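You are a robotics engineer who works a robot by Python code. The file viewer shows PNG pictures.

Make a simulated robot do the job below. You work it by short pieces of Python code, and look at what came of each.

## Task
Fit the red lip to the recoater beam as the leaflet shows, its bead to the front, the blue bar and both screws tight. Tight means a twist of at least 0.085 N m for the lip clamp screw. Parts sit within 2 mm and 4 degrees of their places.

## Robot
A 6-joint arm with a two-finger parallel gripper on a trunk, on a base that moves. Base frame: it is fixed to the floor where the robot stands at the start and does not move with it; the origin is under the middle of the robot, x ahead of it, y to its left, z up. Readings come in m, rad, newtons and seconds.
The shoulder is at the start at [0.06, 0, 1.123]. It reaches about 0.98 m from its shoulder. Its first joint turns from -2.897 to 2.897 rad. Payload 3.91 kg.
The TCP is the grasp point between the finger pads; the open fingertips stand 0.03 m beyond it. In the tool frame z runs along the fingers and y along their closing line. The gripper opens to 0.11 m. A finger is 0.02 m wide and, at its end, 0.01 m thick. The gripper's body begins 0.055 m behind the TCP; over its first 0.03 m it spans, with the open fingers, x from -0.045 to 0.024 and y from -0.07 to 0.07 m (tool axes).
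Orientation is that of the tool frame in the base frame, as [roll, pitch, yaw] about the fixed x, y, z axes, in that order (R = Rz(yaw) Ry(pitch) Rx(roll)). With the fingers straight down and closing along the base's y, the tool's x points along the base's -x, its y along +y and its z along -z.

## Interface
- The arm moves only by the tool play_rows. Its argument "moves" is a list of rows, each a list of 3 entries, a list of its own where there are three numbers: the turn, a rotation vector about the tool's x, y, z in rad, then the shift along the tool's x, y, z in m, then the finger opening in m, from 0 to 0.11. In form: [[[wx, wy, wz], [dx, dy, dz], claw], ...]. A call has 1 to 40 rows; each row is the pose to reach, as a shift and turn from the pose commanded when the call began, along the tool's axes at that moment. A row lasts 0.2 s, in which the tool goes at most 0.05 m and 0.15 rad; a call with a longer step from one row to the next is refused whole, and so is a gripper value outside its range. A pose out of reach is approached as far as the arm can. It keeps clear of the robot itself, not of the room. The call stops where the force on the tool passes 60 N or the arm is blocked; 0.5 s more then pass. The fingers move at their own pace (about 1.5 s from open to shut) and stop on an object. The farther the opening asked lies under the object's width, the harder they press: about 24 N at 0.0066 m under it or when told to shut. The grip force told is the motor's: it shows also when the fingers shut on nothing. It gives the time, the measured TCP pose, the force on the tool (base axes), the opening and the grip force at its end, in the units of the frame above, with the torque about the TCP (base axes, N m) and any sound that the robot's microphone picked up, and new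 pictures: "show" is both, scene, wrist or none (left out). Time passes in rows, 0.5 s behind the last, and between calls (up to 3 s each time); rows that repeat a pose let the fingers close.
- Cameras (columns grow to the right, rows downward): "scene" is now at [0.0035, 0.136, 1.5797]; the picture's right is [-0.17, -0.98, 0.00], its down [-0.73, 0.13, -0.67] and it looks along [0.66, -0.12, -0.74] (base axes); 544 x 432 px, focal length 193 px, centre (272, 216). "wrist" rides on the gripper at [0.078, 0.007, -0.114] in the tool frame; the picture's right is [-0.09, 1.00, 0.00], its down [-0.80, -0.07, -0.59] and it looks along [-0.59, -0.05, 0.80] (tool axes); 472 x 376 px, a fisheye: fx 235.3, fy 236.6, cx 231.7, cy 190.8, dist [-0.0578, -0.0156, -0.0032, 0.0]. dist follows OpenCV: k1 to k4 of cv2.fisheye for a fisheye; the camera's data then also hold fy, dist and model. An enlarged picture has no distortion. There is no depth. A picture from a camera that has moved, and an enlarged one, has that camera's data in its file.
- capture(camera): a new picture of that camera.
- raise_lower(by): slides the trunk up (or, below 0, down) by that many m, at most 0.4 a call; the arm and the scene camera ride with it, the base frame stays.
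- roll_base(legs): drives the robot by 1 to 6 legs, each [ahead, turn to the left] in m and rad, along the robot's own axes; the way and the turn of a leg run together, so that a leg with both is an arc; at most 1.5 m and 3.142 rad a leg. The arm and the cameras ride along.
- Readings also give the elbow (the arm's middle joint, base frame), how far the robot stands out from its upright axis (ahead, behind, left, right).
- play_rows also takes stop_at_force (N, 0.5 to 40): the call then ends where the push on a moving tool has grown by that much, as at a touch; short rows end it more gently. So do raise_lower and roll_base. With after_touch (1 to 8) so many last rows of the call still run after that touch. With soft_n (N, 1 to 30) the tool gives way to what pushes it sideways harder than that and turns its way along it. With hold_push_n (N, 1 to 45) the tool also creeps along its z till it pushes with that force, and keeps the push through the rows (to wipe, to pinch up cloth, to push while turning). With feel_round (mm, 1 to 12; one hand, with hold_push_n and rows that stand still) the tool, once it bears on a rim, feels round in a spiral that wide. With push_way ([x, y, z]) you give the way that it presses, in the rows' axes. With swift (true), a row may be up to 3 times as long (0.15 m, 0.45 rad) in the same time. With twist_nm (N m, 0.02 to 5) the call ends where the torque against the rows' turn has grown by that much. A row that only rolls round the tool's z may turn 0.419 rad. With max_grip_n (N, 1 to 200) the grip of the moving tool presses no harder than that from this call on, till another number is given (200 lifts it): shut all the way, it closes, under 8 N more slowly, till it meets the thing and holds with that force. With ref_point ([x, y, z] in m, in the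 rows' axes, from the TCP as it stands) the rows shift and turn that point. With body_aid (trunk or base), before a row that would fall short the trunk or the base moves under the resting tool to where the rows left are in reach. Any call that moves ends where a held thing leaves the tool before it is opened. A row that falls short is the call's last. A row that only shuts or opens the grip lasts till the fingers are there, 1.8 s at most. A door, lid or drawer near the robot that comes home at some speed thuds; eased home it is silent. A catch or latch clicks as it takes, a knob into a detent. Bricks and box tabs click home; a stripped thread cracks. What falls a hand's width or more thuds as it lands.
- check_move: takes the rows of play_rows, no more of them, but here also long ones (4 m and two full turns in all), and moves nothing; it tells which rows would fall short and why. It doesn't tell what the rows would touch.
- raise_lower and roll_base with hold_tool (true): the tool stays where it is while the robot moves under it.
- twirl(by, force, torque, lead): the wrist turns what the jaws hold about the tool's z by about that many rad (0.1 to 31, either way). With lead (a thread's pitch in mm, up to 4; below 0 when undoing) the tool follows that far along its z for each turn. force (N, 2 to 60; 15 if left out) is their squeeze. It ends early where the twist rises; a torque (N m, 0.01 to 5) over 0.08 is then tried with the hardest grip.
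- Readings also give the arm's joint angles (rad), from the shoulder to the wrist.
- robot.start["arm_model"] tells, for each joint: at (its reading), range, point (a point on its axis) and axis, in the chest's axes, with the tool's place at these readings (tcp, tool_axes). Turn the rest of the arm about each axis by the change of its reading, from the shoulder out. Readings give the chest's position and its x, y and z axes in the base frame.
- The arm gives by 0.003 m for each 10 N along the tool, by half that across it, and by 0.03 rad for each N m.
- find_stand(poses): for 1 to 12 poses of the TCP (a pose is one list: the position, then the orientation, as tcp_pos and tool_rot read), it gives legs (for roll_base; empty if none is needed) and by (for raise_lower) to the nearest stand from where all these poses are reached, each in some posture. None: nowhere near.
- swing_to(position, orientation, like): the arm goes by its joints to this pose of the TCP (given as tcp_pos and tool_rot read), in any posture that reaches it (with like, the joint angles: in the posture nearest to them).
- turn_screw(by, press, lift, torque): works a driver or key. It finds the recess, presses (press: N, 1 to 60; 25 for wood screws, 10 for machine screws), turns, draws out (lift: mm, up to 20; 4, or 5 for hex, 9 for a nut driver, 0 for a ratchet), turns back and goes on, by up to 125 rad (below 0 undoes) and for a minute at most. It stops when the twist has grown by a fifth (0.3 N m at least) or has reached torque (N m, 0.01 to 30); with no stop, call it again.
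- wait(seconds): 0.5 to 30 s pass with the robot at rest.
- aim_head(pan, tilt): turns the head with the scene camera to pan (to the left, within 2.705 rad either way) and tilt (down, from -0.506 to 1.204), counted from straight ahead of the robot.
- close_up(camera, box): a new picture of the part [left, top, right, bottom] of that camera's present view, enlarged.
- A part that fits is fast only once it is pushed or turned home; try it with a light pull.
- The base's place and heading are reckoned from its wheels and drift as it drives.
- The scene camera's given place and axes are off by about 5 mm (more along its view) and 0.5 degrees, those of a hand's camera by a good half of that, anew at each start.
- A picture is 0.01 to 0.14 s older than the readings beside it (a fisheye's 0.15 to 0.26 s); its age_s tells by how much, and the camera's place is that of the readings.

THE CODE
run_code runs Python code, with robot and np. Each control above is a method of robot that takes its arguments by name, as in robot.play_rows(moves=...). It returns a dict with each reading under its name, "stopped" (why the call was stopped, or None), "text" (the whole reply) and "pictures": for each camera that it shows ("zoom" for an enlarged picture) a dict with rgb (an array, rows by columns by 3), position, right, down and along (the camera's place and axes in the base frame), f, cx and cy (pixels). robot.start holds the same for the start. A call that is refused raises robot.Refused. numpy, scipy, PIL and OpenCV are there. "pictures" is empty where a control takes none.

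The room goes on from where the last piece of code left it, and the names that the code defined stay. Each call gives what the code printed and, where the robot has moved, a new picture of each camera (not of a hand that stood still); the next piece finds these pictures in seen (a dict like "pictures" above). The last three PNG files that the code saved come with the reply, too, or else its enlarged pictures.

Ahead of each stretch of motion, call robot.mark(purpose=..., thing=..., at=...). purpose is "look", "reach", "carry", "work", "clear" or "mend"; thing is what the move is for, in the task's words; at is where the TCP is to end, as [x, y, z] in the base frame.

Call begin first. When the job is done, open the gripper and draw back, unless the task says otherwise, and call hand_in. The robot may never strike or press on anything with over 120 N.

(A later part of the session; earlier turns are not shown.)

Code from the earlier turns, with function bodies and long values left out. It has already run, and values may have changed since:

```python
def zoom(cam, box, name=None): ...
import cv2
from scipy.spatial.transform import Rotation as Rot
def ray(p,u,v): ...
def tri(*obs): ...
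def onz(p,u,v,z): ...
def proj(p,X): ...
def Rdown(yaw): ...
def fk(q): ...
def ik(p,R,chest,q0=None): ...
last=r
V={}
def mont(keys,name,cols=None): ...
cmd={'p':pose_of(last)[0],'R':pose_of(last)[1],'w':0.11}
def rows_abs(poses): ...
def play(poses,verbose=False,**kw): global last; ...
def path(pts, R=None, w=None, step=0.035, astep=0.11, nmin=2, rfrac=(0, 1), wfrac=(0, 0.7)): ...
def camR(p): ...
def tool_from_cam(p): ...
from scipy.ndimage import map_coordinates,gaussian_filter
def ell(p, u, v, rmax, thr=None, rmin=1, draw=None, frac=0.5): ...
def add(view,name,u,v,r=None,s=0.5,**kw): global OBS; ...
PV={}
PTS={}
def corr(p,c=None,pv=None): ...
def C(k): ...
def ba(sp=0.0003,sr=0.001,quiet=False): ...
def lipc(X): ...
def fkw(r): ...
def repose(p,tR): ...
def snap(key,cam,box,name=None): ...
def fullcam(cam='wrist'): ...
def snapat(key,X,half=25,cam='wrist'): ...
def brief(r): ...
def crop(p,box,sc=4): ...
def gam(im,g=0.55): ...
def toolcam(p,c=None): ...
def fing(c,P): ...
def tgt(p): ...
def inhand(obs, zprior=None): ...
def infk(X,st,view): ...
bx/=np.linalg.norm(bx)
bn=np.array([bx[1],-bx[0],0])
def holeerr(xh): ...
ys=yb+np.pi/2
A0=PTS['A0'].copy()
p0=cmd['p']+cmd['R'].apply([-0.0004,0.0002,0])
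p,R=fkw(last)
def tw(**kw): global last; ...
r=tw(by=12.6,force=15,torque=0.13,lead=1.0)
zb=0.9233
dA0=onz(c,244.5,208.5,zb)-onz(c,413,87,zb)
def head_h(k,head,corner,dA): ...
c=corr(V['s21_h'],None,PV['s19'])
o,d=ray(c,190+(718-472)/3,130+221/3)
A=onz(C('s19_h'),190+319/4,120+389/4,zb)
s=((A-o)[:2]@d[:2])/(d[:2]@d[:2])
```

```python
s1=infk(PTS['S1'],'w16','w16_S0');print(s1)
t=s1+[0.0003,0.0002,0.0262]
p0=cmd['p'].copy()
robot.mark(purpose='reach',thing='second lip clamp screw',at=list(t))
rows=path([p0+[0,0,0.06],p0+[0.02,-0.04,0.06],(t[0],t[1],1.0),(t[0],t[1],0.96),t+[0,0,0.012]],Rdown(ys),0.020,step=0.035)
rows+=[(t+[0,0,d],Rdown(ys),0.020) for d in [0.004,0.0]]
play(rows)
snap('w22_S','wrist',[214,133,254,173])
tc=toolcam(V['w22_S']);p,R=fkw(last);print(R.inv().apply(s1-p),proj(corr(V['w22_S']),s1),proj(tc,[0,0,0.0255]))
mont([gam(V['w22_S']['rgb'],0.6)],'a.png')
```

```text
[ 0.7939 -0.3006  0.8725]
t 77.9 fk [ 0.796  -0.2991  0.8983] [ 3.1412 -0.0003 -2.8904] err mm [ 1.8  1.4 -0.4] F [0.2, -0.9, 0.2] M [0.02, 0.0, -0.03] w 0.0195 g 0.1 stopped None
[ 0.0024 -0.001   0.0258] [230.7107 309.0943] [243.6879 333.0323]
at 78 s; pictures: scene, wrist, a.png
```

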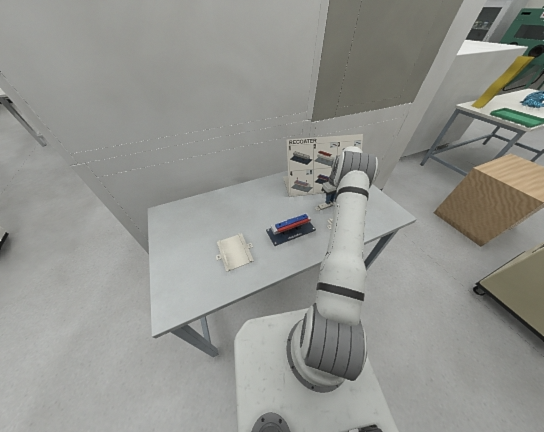

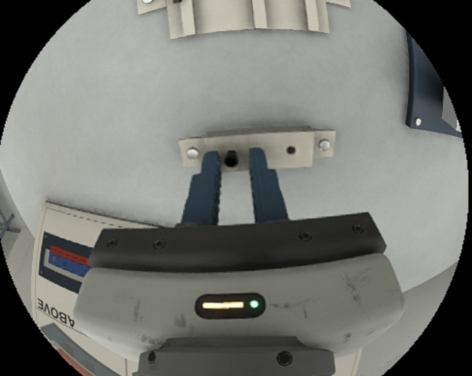

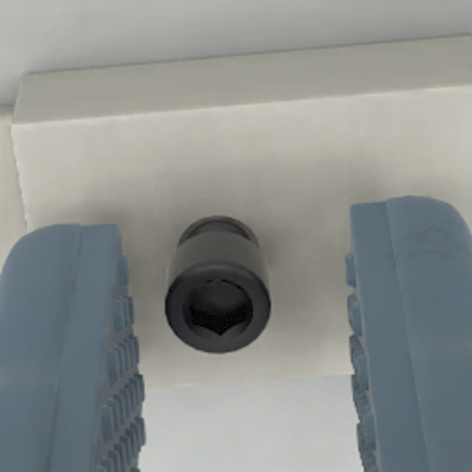

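```python
e=onz(tc,218,308,0.0258);print(e)
p0=cmd['p']+cmd['R'].apply([e[0],e[1],0.0003])
play([(p0,cmd['R'],0.020)])
snap('w23_S','wrist',[214,133,254,173])
def headc(k):
    im=V[k]['rgb'].astype(float);m=(im.max(2)<48)&(np.ptp(im,axis=2)<12)
    m=cv2.morphologyEx(m.astype(np.uint8),cv2.MORPH_OPEN,np.ones((7,7)))
    n,lab,stats,cen=cv2.connectedComponentsWithStats(m);i=1+np.argmax(stats[1:,4]);x,y,w,h=stats[i,:4]
    return x+w/2-0.5,y+h-1-45,w
u,v,w=headc('w23_S');e=onz(toolcam(V['w23_S']),u,v,fkw(last)[0][2]-s1[2]);print(u,v,w,e,headc('w22_S'))
mont([gam(V['w23_S']['rgb'],0.6)],'a.png')
if abs(e[0])<0.0008 and abs(e[1])<0.001:
    play([(p0,cmd['R'],0.002)]*2)
    snap('w24_S','wrist',[214,133,254,173]);mont([gam(V['w23_S']['rgb'],0.6),gam(V['w24_S']['rgb'],0.6)],'a.png')
```

```text
[ 0.0027 -0.0021  0.0258]
t 78.4 fk [ 0.794  -0.3021  0.8988] [-3.1408  0.0014 -2.8894] err mm [1.8 1.1 0.4] F [0.4, -0.9, -0.1] M [-0.01, 0.01, 0.0] w 0.0195 g 0.1 stopped None
228.5 317 106 [ 0.0014 -0.0013  0.0263] (np.float64(217.5), np.int32(307), np.int32(106))
at 78 s; pictures: scene, wrist, a.png
```

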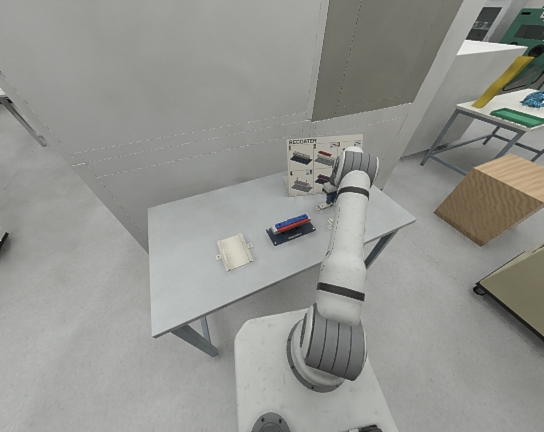

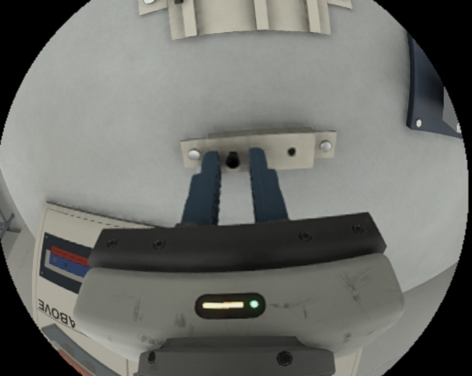

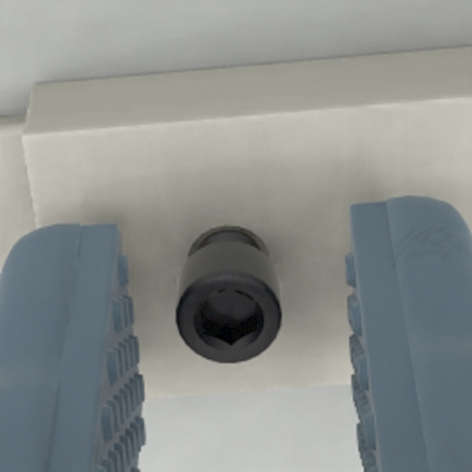

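```python
p0=cmd['p']+cmd['R'].apply([e[0],e[1],0.0005])
play([(p0,cmd['R'],0.020),(p0,cmd['R'],0.002),(p0,cmd['R'],0.002)])
snap('w24_S','wrist',[214,133,254,173])
if 0.006<last['gripper_width']<0.012:
    robot.mark(purpose='carry',thing='second lip clamp screw',at=[0.674,-0.1155,0.958])
    zh=fkw(last)[0][2]-s1[2];print('head top in tool',zh)
    r=play([(p0+[0,0,d],cmd['R'],0.002) for d in [0.002,0.006,0.012,0.022,0.035]])
snap('w25_S','wrist',[214,133,254,173])
mont([gam(V['w24_S']['rgb'],0.6),gam(V['w25_S']['rgb'],0.6)],'a.png')
```

```text
t 79.5 fk [ 0.7928 -0.3028  0.8982] [ 3.1413 -0.0002 -2.8884] err mm [1.6 1.9 0.3] F [0.1, -1.2, 1.6] M [-0.02, 0.02, 0.01] w 0.0086 g 23.9 stopped None
head top in tool 0.025703067287620063
t 81.0 fk [ 0.7931 -0.303   0.933 ] [-3.1414  0.0003 -2.8904] err mm [1.9 1.7 0.1] F [-0.5, 0.0, -0.3] M [0.0, -0.03, -0.01] w 0.0086 g 24.1 stopped None
at 81 s; pictures: scene, wrist, a.png
```

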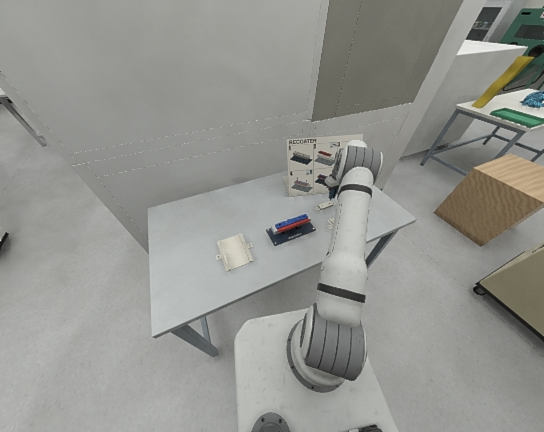

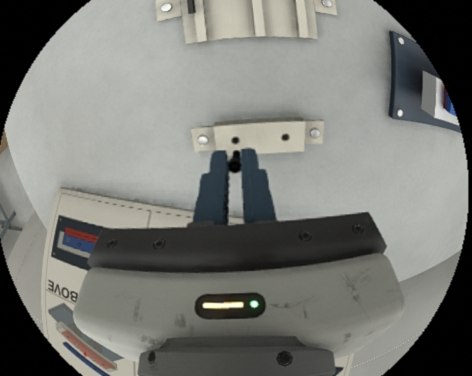

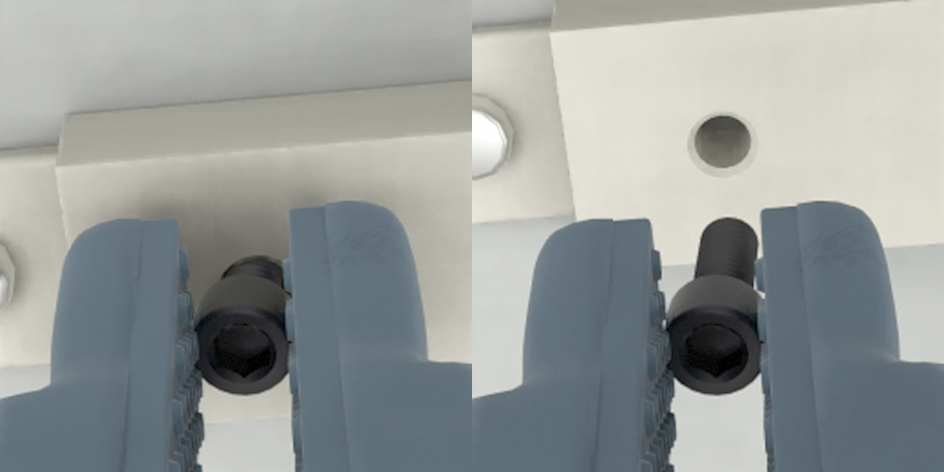

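```python
tc=toolcam(V['w25_S'])
hd=onz(tc,243,351.5,0.0252);tp=onz(tc,257,243,0.047);d=(tp-hd)/np.linalg.norm(tp-hd);print(hd,tp,d)
Rt=Rdown(ys)*Rot.from_rotvec([np.arcsin(d[1]),-np.arcsin(d[0])*0,0])
A3=(PTS['A3']+PTS['H3'])/2;A3[2]=zb
t=A3+[0,0,0.007]-Rt.apply(tp)
T=t-np.array([0.001,0.001,0])
robot.mark(purpose='carry',thing='second lip clamp screw',at=[t[0],t[1],0.958])
p0=cmd['p'].copy()
play(path([p0+[0,0,0.07],p0+[-0.02,0.03,0.09],T+[0,0,0.05],T],Rt,0.002,step=0.035))
snap('w26_S','wrist',[214,133,254,173]);snap('w26_b','wrist',[190,90,380,200])
snapat('s26_h',A3,20,'scene')
mont([gam(V['w26_S']['rgb'],0.7),'w26_b'],'a.png');mont([gam(crop(V['s26_h'],(190,120,380,270),4),0.7)],'b.png')
print(proj(corr(V['w26_S']),A3),[proj(corr(V['w26_b']),PTS[n]) for n in ['P1','P2']])
```

```text
[-0.0018 -0.0002  0.0252] [-0.0021  0.0013  0.047 ] [-0.0126  0.0711  0.9974]
t 83.6 fk [ 0.671  -0.1144  0.9788] [-3.0733 -0.0031 -2.8873] err mm [0.5 0.6 1.5] F [-0.3, 0.7, 0.5] M [0.02, 0.02, 0.0] w 0.0086 g 24.5 stopped None
[262.9815 211.9218] [array([338.3913, 268.5166]), array([179.2633, 275.7532])]
at 84 s; pictures: scene, wrist, a.png, b.png
```

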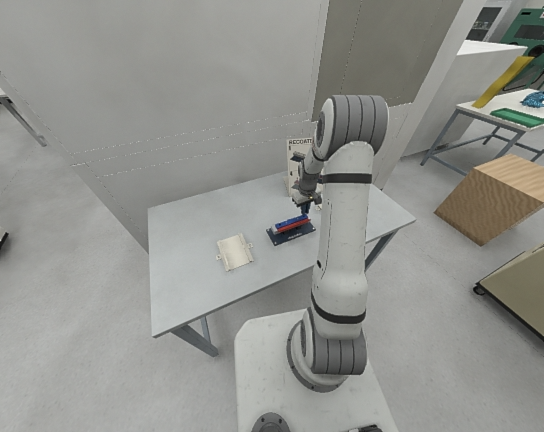

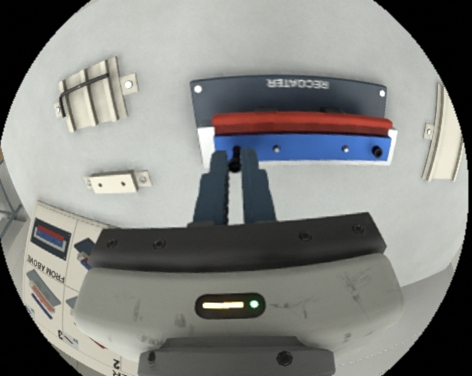

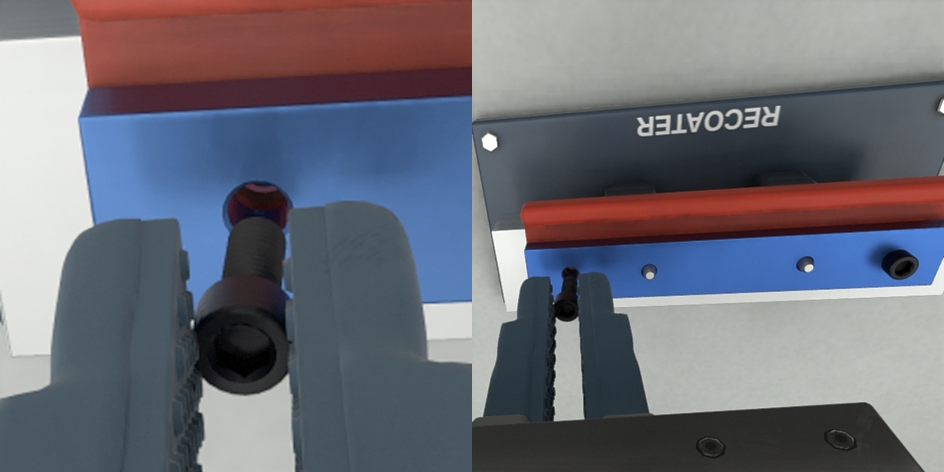

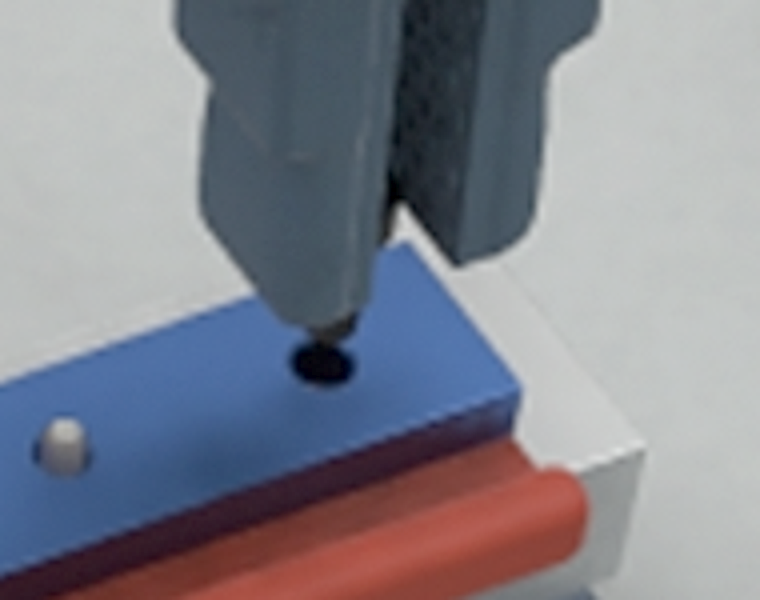

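```python
p,R=fkw(last);c=corr(V['w26_S'])
Hh=onz(c,257.5,212,zb);dA3=Hh-onz(c,79,116,zb);print(dA3@bx,dA3@bn)
tipw=p+R.apply(tp);dd=Hh-tipw;print(dd*1000)
cs=corr(V['s26_h'])
a=tri((c,257.5,212),(cs,190+323/4,120+364/4));b=tri((c,257,243),(cs,190+331/4,120+327/4));print(a,b,(a[0]-b[0])*1000)
assert np.linalg.norm(dd[:2])<0.0012
p0=cmd['p']+[dd[0],dd[1],0];h=-dd[2]
r=play([(p0-[0,0,h+d_],cmd['R'],0.002) for d_ in [-0.006,-0.003,-0.001,0.001,0.003,0.005,0.007,0.009,0.0105,0.012,0.013,0.014,0.015,0.016]],stop_at_force=4)
brief(r)
snap('w27_S','wrist',[214,133,254,173])
snapat('s27_h',A3,20,'scene')
mont([gam(V['w27_S']['rgb'],0.7),gam(crop(V['s27_h'],(190,130,380,280),3),0.7)],'a.png')
p,R=fkw(last);print('tip',p+R.apply(tp))
```

```text
0.017730841371132098 0.011867213501481072
[ 0.8203 -0.2809 -8.5045]
(array([ 0.6743, -0.1159,  0.9234]), [0.0001, 0.0001]) (array([ 0.6743, -0.1158,  0.9295]), [0.0002, 0.0002]) [-0.0776 -0.1647 -6.1958]
t: 86.2
tcp_pos: [0.6711, -0.1152, 0.9584]
tool_rot: [-3.073, 0.003, -2.888]
ft_force: [-1.1, -0.5, 0.5]
moment: [0.04, 0.01, 0.0]
gripper_width: 0.0086
grip_force: 24.3
joint angles: [0.199, 0.588, 0.0, 1.901, -0.106, 0.623, -0.368]
elbow: [0.4141, -0.0485, 1.4347]
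joints allow a turn about the tool's z of: [3.316, -2.618]
trunk travel left (down, up): [-0.548, 0.062]
robot x, y, heading: [0.1057, -0.0002, 0.001]
stands out: [0.609, 0.26, 0.263, 0.263]
chest position: [0.1089, -0.0002, 1.1227]
chest axes: [[1.0, 0.0002, -0.0001], [-0.0002, 1.0, 0.0], [0.0001, 0.0, 1.0]]
head pan, tilt: [-0.173, 0.84]
stopped in row 10: the force on the tool changed by as much as was asked; the commanded pose now lies on the row's line, as far along as the tool got
t 86.2 fk [ 0.6709 -0.1142  0.9592] [-3.072   0.002  -2.8872] err mm [0. 0. 0.] F [-1.1, -0.5, 0.5] M [0.04, 0.01, 0.0] w 0.0086 g 24.3 stopped stopped in row 10: the force on the tool changed by as much as was asked; the commanded pose now lies on the row's line, as far along as the tool got
tip [ 0.6734 -0.1155  0.9122]
at 86 s; pictures: scene, wrist, a.png
```

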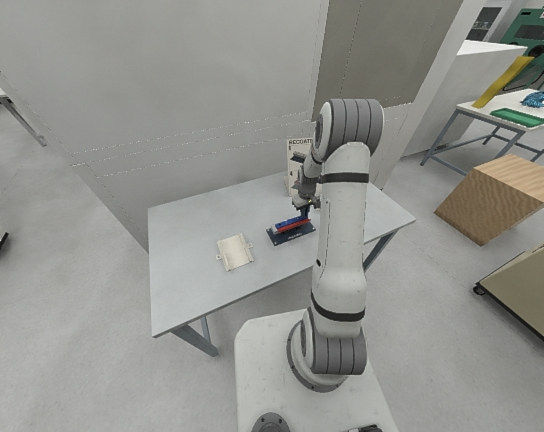

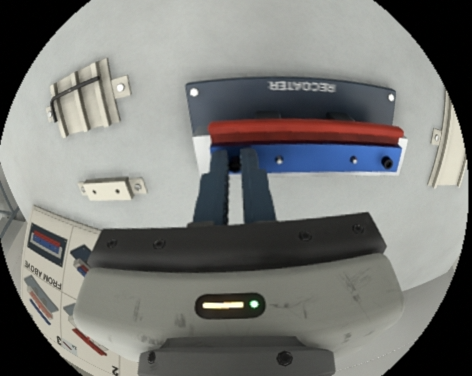

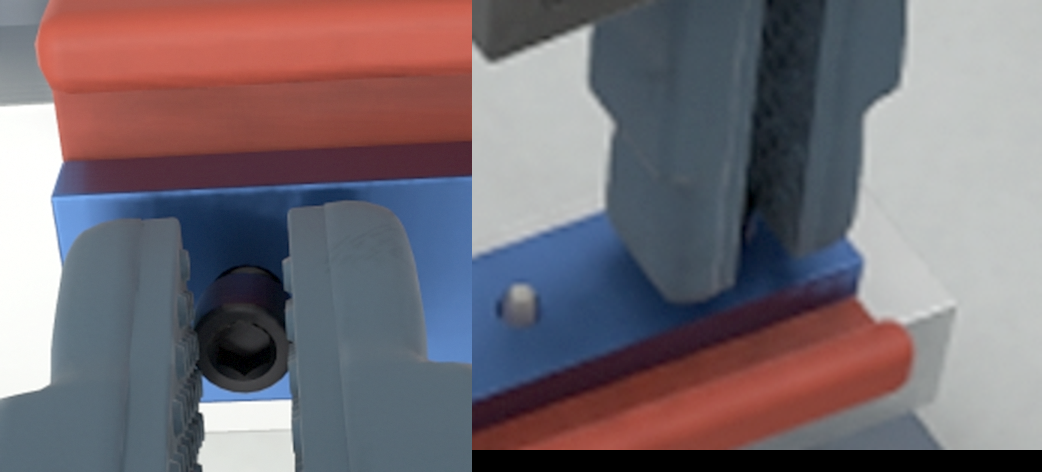

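```python
head_h('w27_S',(243.5,350),(52,197),dA3)
A=onz(corr(V['w27_S']),52,197,zb)+dA3;print(A)
t=A+[0,0,0.010+0.0257]
robot.mark(purpose='work',thing='second lip clamp screw',at=[t[0],t[1],0.9555])
rows=[(cmd['p'].copy(),cmd['R'],0.016)]+path([t],Rdown(ys),0.016,step=0.002,astep=0.04)
play(rows)
snap('w28_S','wrist',[214,133,254,173])
snapat('s28_h',A3,20,'scene')
mont([gam(V['w28_S']['rgb'],0.7),gam(crop(V['s28_h'],(190,130,380,280),3),0.7)],'a.png')
print(headc('w28_S'),proj(toolcam(V['w28_S']),[0,0,0.0257]))
```

```text
w27_S head top over bar mm 9.45 miss [-0.01  0.16] in tool [-0.0024 -0.0002  0.0265]
[ 0.6738 -0.1157  0.9233]
t 87.7 fk [ 0.6756 -0.1179  0.9597] [ 3.14    0.0015 -2.8878] err mm [ 1.8 -2.2  0.7] F [0.5, -0.1, -0.5] M [-0.02, -0.02, 0.01] w 0.0153 g 0.0 stopped None
(np.float64(254.5), np.int32(318), np.int32(102)) [243.6737 331.9313]
at 88 s; pictures: scene, wrist, a.png
```

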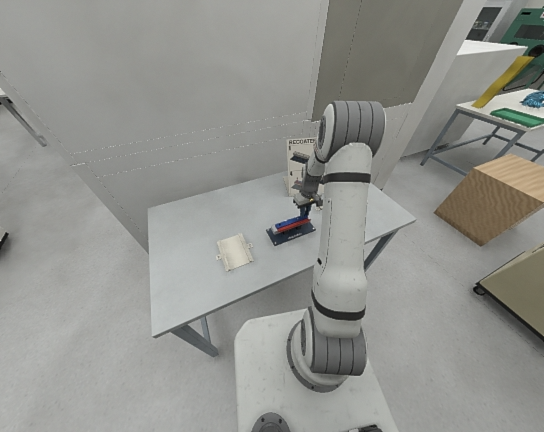

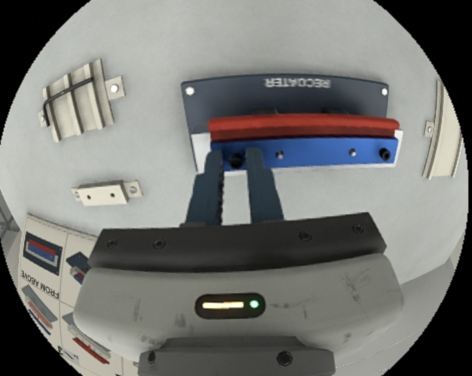

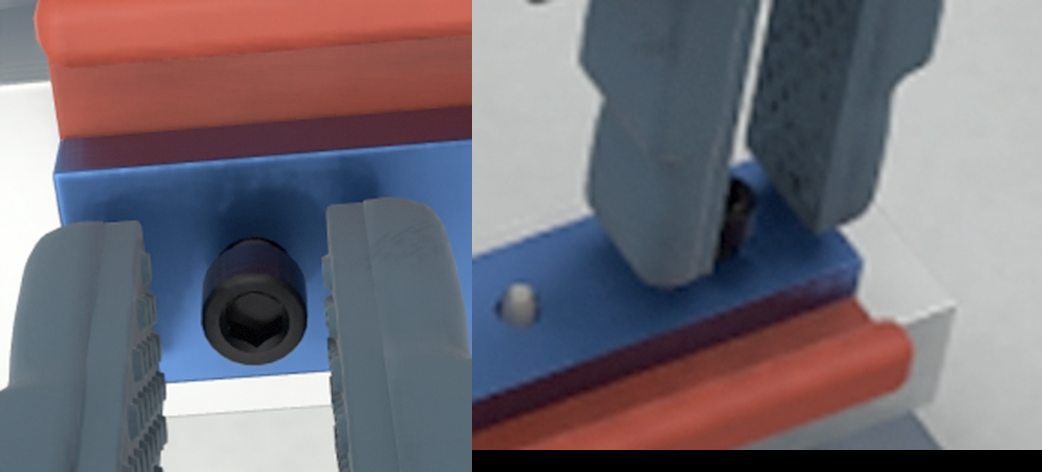

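```python
head_h('w28_S',(255,320),(55,173),dA3)
e=onz(toolcam(V['w28_S']),255,320,0.0265);print(e)
p0=cmd['p']+cmd['R'].apply([e[0],e[1],0.0007])
play([(p0,cmd['R'],0.016)])
snap('w29_S','wrist',[214,133,254,173]);mont([gam(V['w29_S']['rgb'],0.7)],'a.png')
u,v,w=headc('w29_S');e=onz(toolcam(V['w29_S']),u,v+1.5,fkw(last)[0][2]-0.9332);print(u,v,e)
```

```text
w28_S head top over bar mm 9.42 miss [ 0.   -0.01] in tool [0.0004 0.0011 0.027 ]
[0.0007 0.0011 0.0265]
t 88.4 fk [ 0.6743 -0.1154  0.9578] [ 3.1407  0.0011 -2.885 ] err mm [ 1.5 -0.6 -0.5] F [0.3, -0.2, -0.7] M [0.03, -0.04, -0.03] w 0.0153 g 0.0 stopped None
245.0 327 [0.001  0.0002 0.0246]
at 88 s; pictures: scene, wrist, a.png
```

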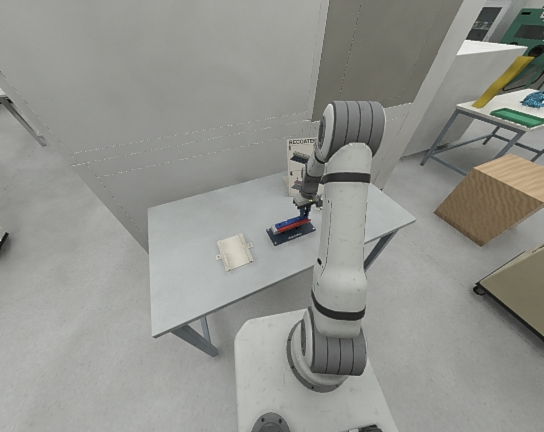

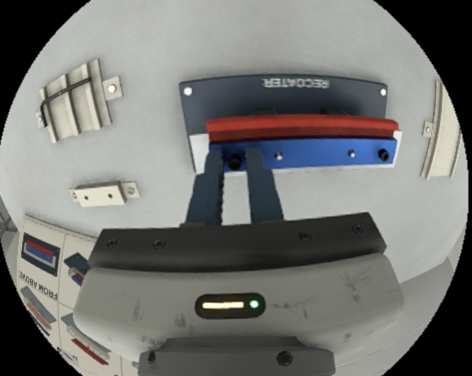

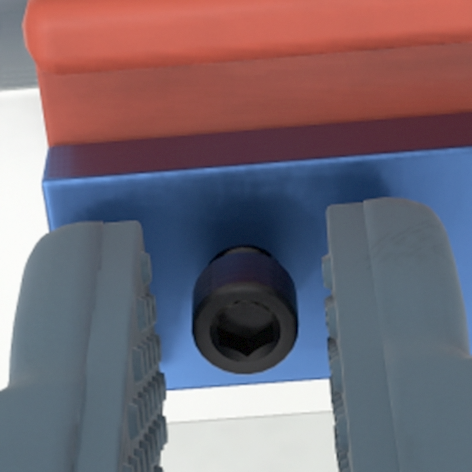

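```python
r=tw(by=18.8,force=15,torque=0.13,lead=1.0)
snap('w30_S','wrist',[214,133,254,173])
snapat('s30_h',A3,20,'scene')
mont([gam(V['w30_S']['rgb'],0.6),gam(crop(V['s30_h'],(190,130,380,280),3),0.7)],'a.png')
```

```text
t: 125.5
tcp_pos: [0.674, -0.1148, 0.9552]
tool_rot: [-3.132, -0.011, 0.283]
ft_force: [0.0, 0.2, -0.6]
mean force: [-0.54, 0.29, -1.08]
moment: [0.01, 0.01, 0.01]
gripper_width: 0.0158
grip_force: 0.1
joint angles: [0.23, 0.611, 0.0, 1.868, 0.024, 0.658, 2.609]
elbow: [0.4231, -0.0589, 1.4307]
trunk travel left (down, up): [-0.548, 0.062]
robot x, y, heading: [0.1057, -0.0002, 0.001]
stands out: [0.667, 0.26, 0.263, 0.263]
chest position: [0.109, -0.0002, 1.1227]
chest axes: [[1.0, 0.0002, -0.0001], [-0.0002, 1.0, 0.0], [0.0001, 0.0, 1.0]]
head pan, tilt: [-0.173, 0.84]
fingers rolled: 18.797
strokes: 7
t 125.5 fk [ 0.6747 -0.1154  0.9553] [-3.1311 -0.0114  0.2837] err mm [0. 0. 0.] F [0.0, 0.2, -0.6] M [0.01, 0.01, 0.01] w 0.0158 g 0.1 stopped None
at 126 s; pictures: scene, wrist, a.png
```

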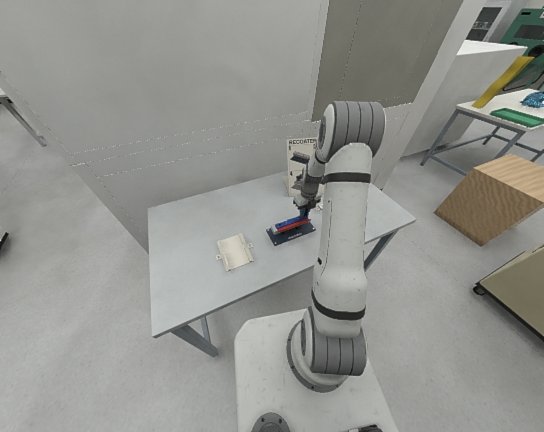

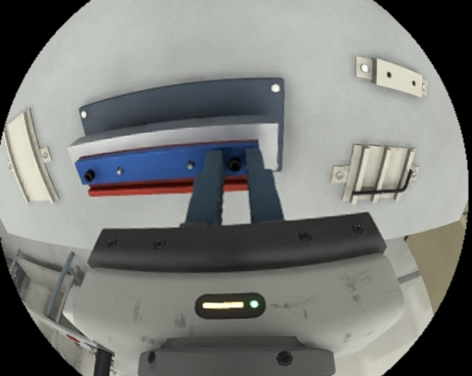

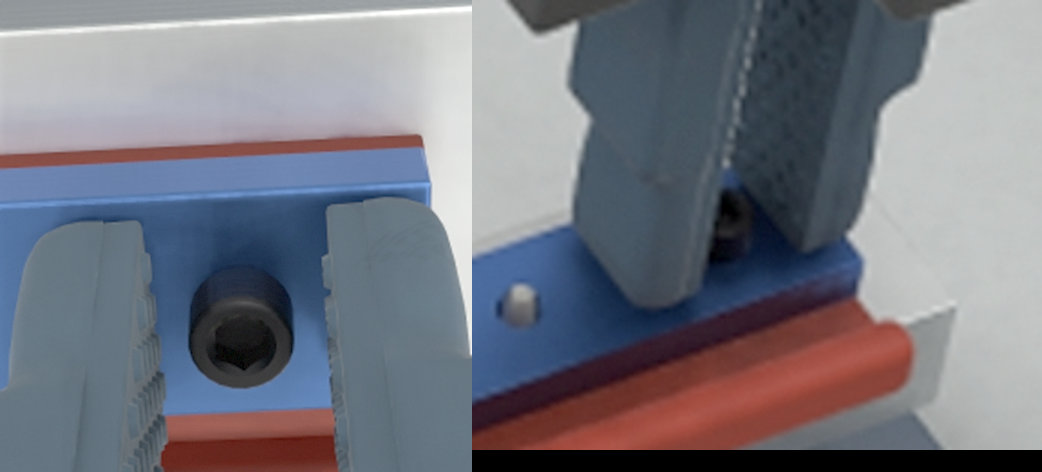

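```python
head_h('w30_S',(241,343),(430,182),0.0178*bx-0.0118*bn)
r=tw(by=12.5,force=15,torque=0.13,lead=0.2)
snap('w31_S','wrist',[214,133,254,173])
snapat('s31_h',A3,20,'scene')
mont([gam(V['w31_S']['rgb'],0.6),gam(crop(V['s31_h'],(190,130,380,280),3),0.7)],'a.png')
```

```text
w30_S head top over bar mm 7.24 miss [ 0.01 -0.06] in tool [-0.0006 -0.0003  0.0248]
t: 163.3
tcp_pos: [0.6724, -0.1168, 0.9537]
tool_rot: [3.135, 0.006, 2.98]
ft_force: [-0.6, -0.1, 0.5]
mean force: [-0.4, 0.24, 0.52]
moment: [0.0, 0.01, 0.01]
gripper_width: 0.0161
grip_force: 0.2
joint angles: [0.229, 0.613, 0.0, 1.868, 0.012, 0.656, -0.077]
elbow: [0.4193, -0.0609, 1.4243]
trunk travel left (down, up): [-0.548, 0.062]
robot x, y, heading: [0.1057, -0.0002, 0.001]
stands out: [0.619, 0.26, 0.263, 0.263]
chest position: [0.1089, -0.0002, 1.1227]
chest axes: [[1.0, 0.0002, -0.0001], [-0.0002, 1.0, 0.0], [0.0001, 0.0, 1.0]]
head pan, tilt: [-0.173, 0.84]
fingers rolled: 9.687
strokes: 7
stopped: it turns too hard, or the strokes slip, at about 0.11 N m
t 163.3 fk [ 0.6746 -0.1164  0.9543] [3.1345 0.0052 2.9802] err mm [0. 0. 0.] F [-0.6, -0.1, 0.5] M [0.0, 0.01, 0.01] w 0.0161 g 0.2 stopped it turns too hard, or the strokes slip, at about 0.11 N m
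at 163 s; pictures: scene, wrist, a.png
```

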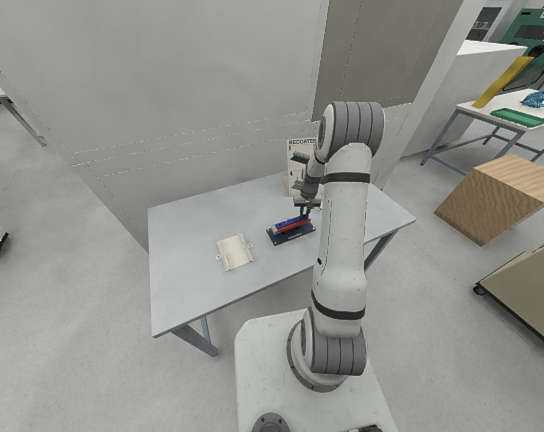

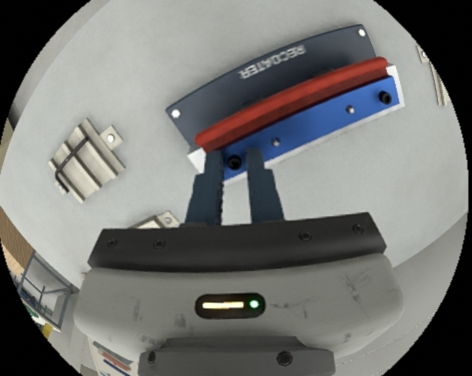

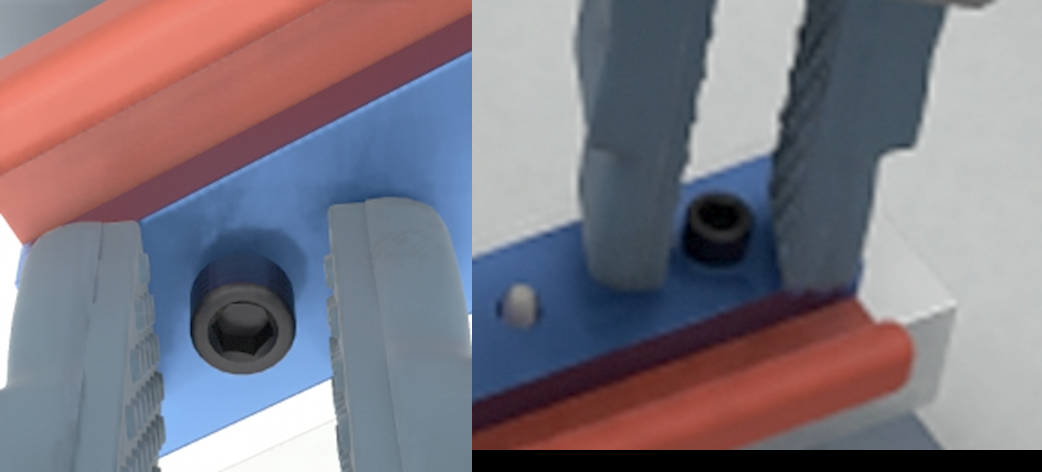

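```python
for k,q in [('s31_h',(190+(720-472)/3,130+214/3))]:
    c=corr(V[k]);o,d=ray(c,*q);A=onz(corr(V['s26_h']),190+323/4,120+364/4,zb);s=((A-o)[:2]@d[:2])/(d[:2]@d[:2]);print('head top over bar (scene)',(o+s*d-A)*1000)
p0=cmd['p']+[0,0,0.001];R0=cmd['R']
robot.mark(purpose='work',thing='second lip clamp screw',at=list(p0))
rows=[(p0,R0,0.016),(p0,R0,0.0),(p0,R0,0.0)]+[(p0,R0*Rot.from_rotvec([0,0,a]),0.0) for a in np.linspace(0.05,0.4,8)]
r=play(rows)
Ms=[r['moment']];Fs=[r['ft_force']];ts=[r['t']]
for i in range(7):
    w_=robot.wait(seconds=0.5);Ms.append(w_['moment']);Fs.append(w_.get('mean force',w_['ft_force']));ts.append(w_['t'])
last=w_
print(np.c_[ts,Ms,Fs]);print(np.mean(Ms,0))
snap('w32_S','wrist',[214,133,254,173])
mont([gam(V['w31_S']['rgb'],0.5),gam(V['w32_S']['rgb'],0.5)],'a.png')
```

```text
head top over bar (scene) [0.0079 0.0175 6.0495]
t 166.1 fk [ 0.6744 -0.1157  0.9542] [3.1355 0.0005 2.5776] err mm [-0.1  0.7 -1.1] F [2.2, -1.0, 1.2] M [0.0, -0.04, 0.02] w 0.009 g 24.5 stopped None
[[166.1    0.    -0.04   0.02   2.2   -1.     1.2 ]
 [166.6   -0.03  -0.02  -0.02   2.11  -0.54   0.77]
 [167.1   -0.05  -0.05  -0.02   2.37  -0.69   0.66]
 [167.6   -0.03  -0.07  -0.03   2.66  -0.74   1.  ]
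 [168.1   -0.06  -0.05   0.     2.38  -0.71   0.82]
 [168.6   -0.01  -0.06  -0.03   2.61  -0.64   1.21]
 [169.1    0.    -0.05  -0.07   2.25  -0.88   1.41]
 [169.6   -0.02  -0.05   0.03   2.23  -0.72   1.03]]
[-0.025  -0.0487 -0.015 ]
at 170 s; pictures: scene, wrist, a.png
```

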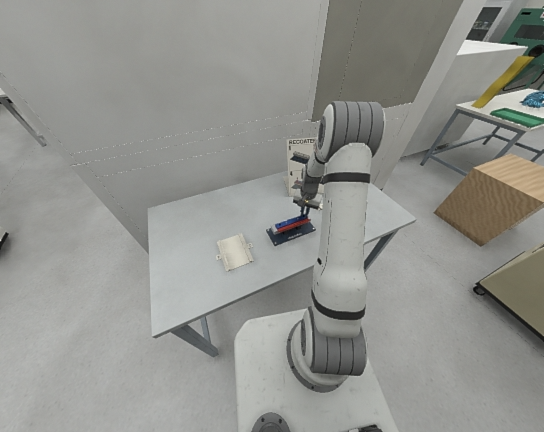

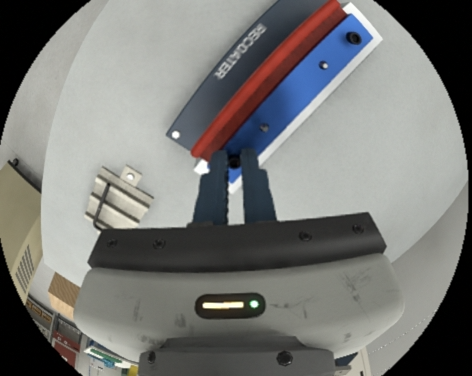

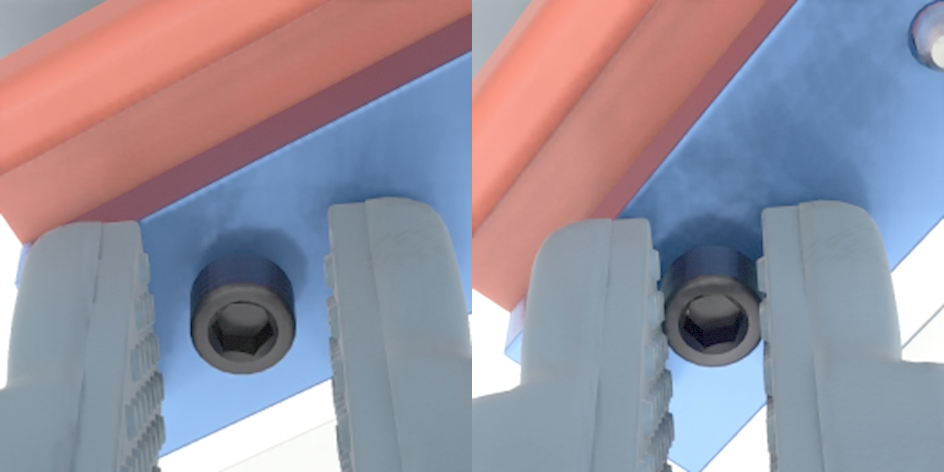

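```python
p0=cmd['p'].copy();R0=cmd['R']
r=play([(p0,R0*Rot.from_rotvec([0,0,a]),0.0) for a in np.linspace(0.08,2.0,25)],twist_nm=0.14,verbose=True)
print('turned',(R0.inv()*fkw(last)[1]).as_rotvec());brief(r)
snap('w33_S','wrist',[214,133,254,173])
snapat('s33_h',A3,20,'scene')
mont([gam(V['w32_S']['rgb'],0.5),gam(V['w33_S']['rgb'],0.5),gam(crop(V['s33_h'],(190,130,380,280),3),0.7)],'a.png')
```

```text
t: 177.7
tcp_pos: [0.6735, -0.1146, 0.9543]
tool_rot: [3.14, -0.011, 0.576]
ft_force: [-0.9, 0.0, 0.2]
moment: [0.0, -0.03, 0.06]
gripper_width: 0.0091
grip_force: 23.8
joint angles: [0.227, 0.609, 0.0, 1.871, 0.007, 0.654, 2.332]
elbow: [0.4205, -0.0571, 1.4299]
joints allow a turn about the tool's z of: [0.698, -5.236]
trunk travel left (down, up): [-0.548, 0.062]
robot x, y, heading: [0.1057, -0.0002, 0.001]
stands out: [0.66, 0.26, 0.263, 0.263]
chest position: [0.1089, -0.0002, 1.1227]
chest axes: [[1.0, 0.0002, -0.0001], [-0.0002, 1.0, 0.0], [0.0001, 0.0, 1.0]]
head pan, tilt: [-0.173, 0.84]
turned [-0.0026 -0.0043  2.003 ]
t 177.7 fk [ 0.6742 -0.1159  0.9556] [ 3.1391 -0.0084  0.5772] err mm [-0.4  0.5  0.3] F [-0.9, 0.0, 0.2] M [0.0, -0.03, 0.06] w 0.0091 g 23.8 stopped None
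at 178 s; pictures: scene, wrist, a.png
```

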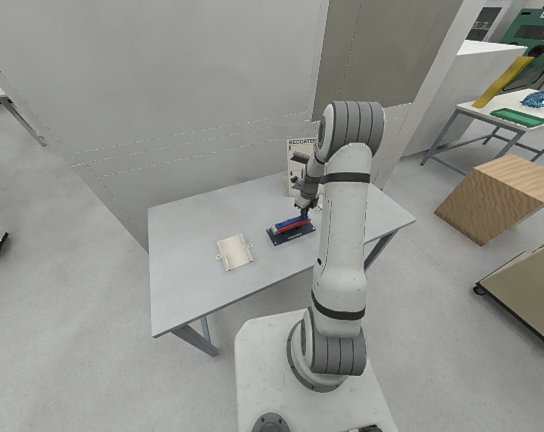

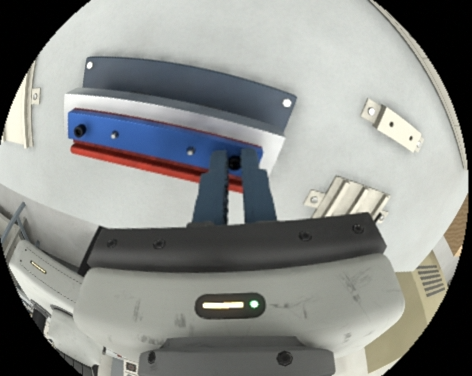

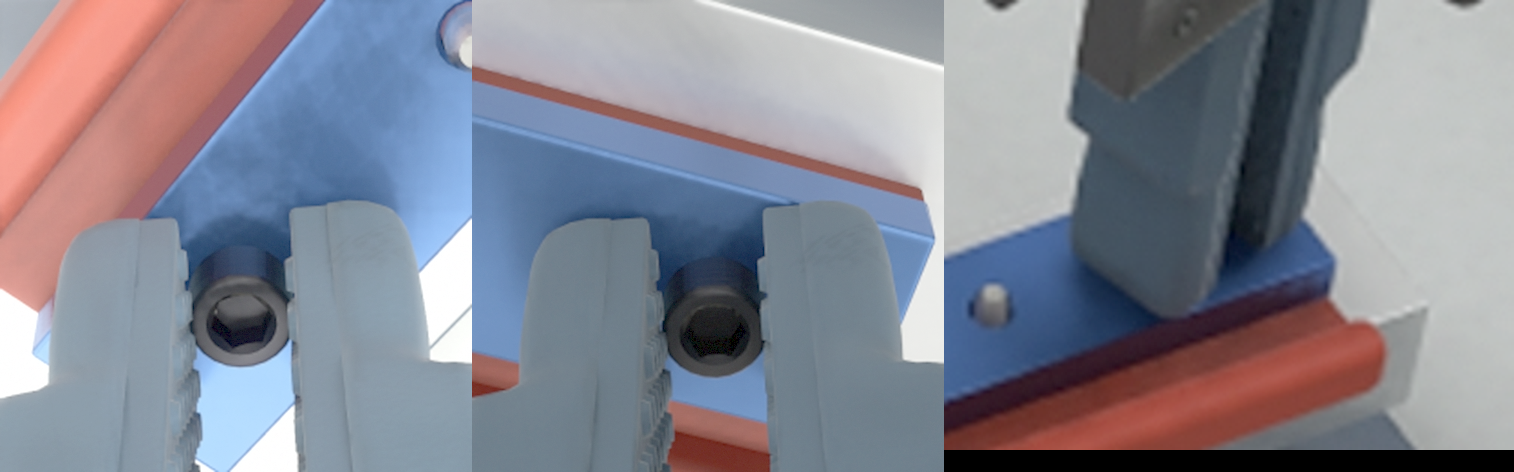

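```python
def sample(n):
    global last
    Ms=[];Fs=[]
    for i in range(n):
        w_=robot.wait(seconds=0.5);Ms.append(w_['moment']);Fs.append(w_['mean force'])
    last=w_;print('Mz',[m[2] for m in Ms],'mean M',np.mean(Ms,0),'F',np.mean(Fs,0));return np.mean(Ms,0)
sample(10)
def ortho(k,cen,z,half=0.007,n=350,cam=None):
    # top view in beam axes of the plane z round the pixel cen
    c=corr(V[k]);X0=onz(c,*cen,z);g=np.linspace(-half,half,n)
    P=X0+g[None,:,None]*(-bx)+g[:,None,None]*(-bn)
    d=P-c['position'];u=c['cx']+c['f']*(d@c['right'])/(d@c['along']);v=c['cy']+c['f']*(d@c['down'])/(d@c['along'])
    im=np.stack([map_coordinates(V[k]['rgb'][:,:,i].astype(float),[v,u],order=3) for i in range(3)],2)
    return (255*np.clip(im/70,0,1)**0.6).astype(np.uint8)
mont([ortho('w30_S',(241,343),0.930),ortho('w31_S',(243,330),0.9293),ortho('w32_S',(241,321),0.9293),ortho('w33_S',(242,332),0.9293)],'a.png')
```

```text
Mz [0.01, 0.02, 0.0, -0.01, -0.03, 0.01, 0.01, -0.02, -0.01, 0.0] mean M [-0.004  0.006 -0.002] F [-0.172  0.097  0.716]
at 183 s; pictures: scene, wrist, a.png
```

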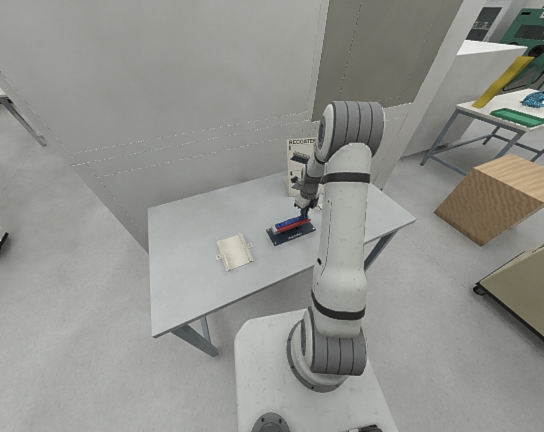

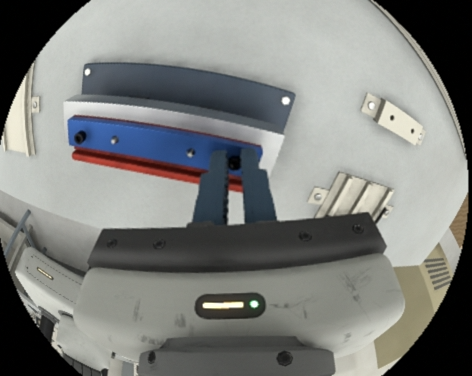

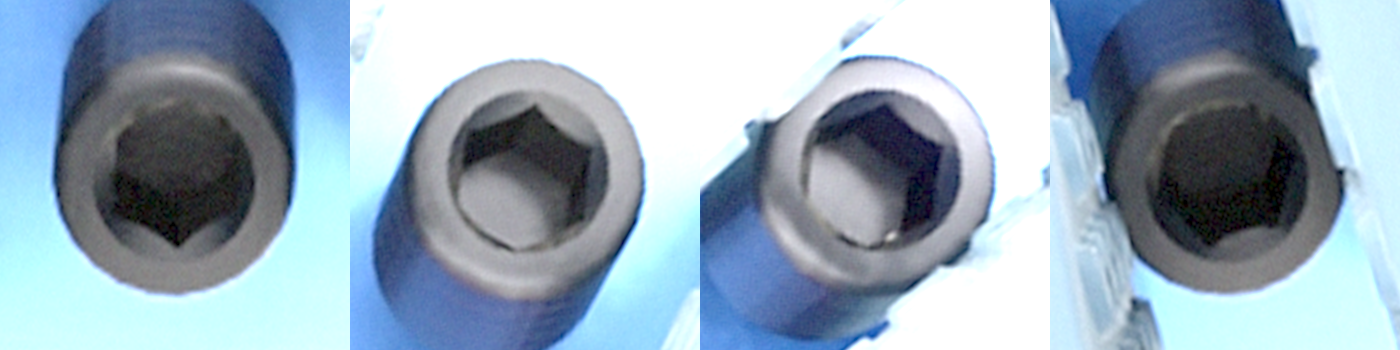

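```python
snap('w34_S','wrist',[214,133,254,173])
def big(k,c): 
    im=crop(V[k],(int(c[0]-58),int(c[1]-58),int(c[0]+58),int(c[1]+58)),3).astype(float)
    return (255*np.clip(im/70,0,1)**0.6).astype(np.uint8)
L=[('w31_S',(243,330)),('w32_S',(241,321)),('w33_S',(242,332)),('w34_S',(242,332))]
top=np.concatenate([big(*a) for a in L],1);bot=np.concatenate([ortho(*a,0.9293,n=348) for a in L],1)
mont([np.concatenate([top,bot],0)],'a.png')
for k,_ in L: print(k,V[k]['R'].as_euler('xyz'))
print(last['text'])
```

```text
w31_S [3.1345 0.0052 2.9802]
w32_S [3.1349 0.0023 2.5776]
w33_S [ 3.1391 -0.0084  0.5772]
w34_S [ 3.1391 -0.0084  0.5752]
t: 182.8
tcp_pos: [0.6735, -0.1146, 0.9543]
tool_rot: [3.14, -0.009, 0.575]
ft_force: [0.3, -0.1, -0.1]
mean force: [-0.12, -0.2, 0.99]
moment: [0.01, -0.03, 0.0]
gripper_width: 0.0091
grip_force: 24.5
joint angles: [0.227, 0.611, 0.0, 1.869, 0.007, 0.654, 2.334]
elbow: [0.4205, -0.0571, 1.4299]
trunk travel left (down, up): [-0.548, 0.062]
robot x, y, heading: [0.1057, -0.0002, 0.001]
stands out: [0.66, 0.26, 0.263, 0.263]
chest position: [0.1089, -0.0002, 1.1227]
chest axes: [[1.0, 0.0002, -0.0001], [-0.0002, 1.0, 0.0], [0.0001, 0.0, 1.0]]
head pan, tilt: [-0.173, 0.84]
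at 183 s; pictures: a.png
```

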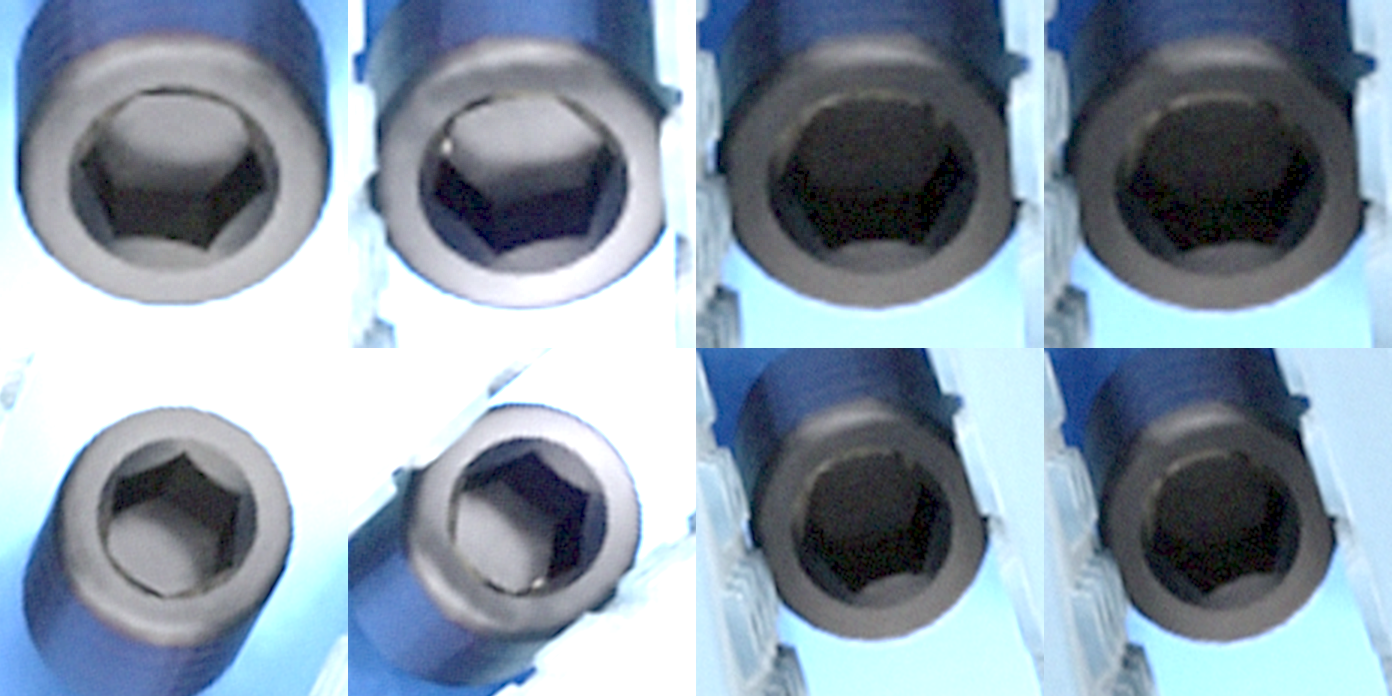

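```python
p0=cmd['p'].copy();R0=cmd['R']
r=play([(p0,R0*Rot.from_rotvec([0,0,a]),0.0) for a in np.linspace(0.08,0.56,7)],twist_nm=0.10,verbose=True)
print('turned',(R0.inv()*fkw(last)[1]).as_rotvec());brief(r)
snap('w35_S','wrist',[214,133,254,173])
mont([ortho('w34_S',(242,332),0.9293),ortho('w35_S',(242,332),0.9293)],'a.png')
```

```text
t: 185.8
tcp_pos: [0.6735, -0.115, 0.9542]
tool_rot: [-3.13, -0.012, 0.02]
ft_force: [0.7, 3.4, 1.3]
moment: [0.05, -0.04, 0.06]
gripper_width: 0.0085
grip_force: 24.0
joint angles: [0.23, 0.611, 0.0, 1.869, 0.021, 0.656, 2.876]
elbow: [0.4219, -0.0609, 1.4277]
joints allow a turn about the tool's z of: [0.0, -5.76]
trunk travel left (down, up): [-0.548, 0.062]
robot x, y, heading: [0.1057, -0.0002, 0.001]
stands out: [0.668, 0.26, 0.263, 0.263]
chest position: [0.1089, 0.0001, 1.1227]
chest axes: [[1.0, 0.0002, -0.0001], [-0.0002, 1.0, -0.0003], [0.0001, 0.0003, 1.0]]
head pan, tilt: [-0.173, 0.84]
turned [0.004  0.0037 0.5611]
t 185.8 fk [ 0.6745 -0.1155  0.9551] [-3.1308 -0.0087  0.0191] err mm [-0.1  0.9 -0.2] F [0.7, 3.4, 1.3] M [0.05, -0.04, 0.06] w 0.0085 g 24.0 stopped None
at 186 s; pictures: scene, wrist, a.png
```

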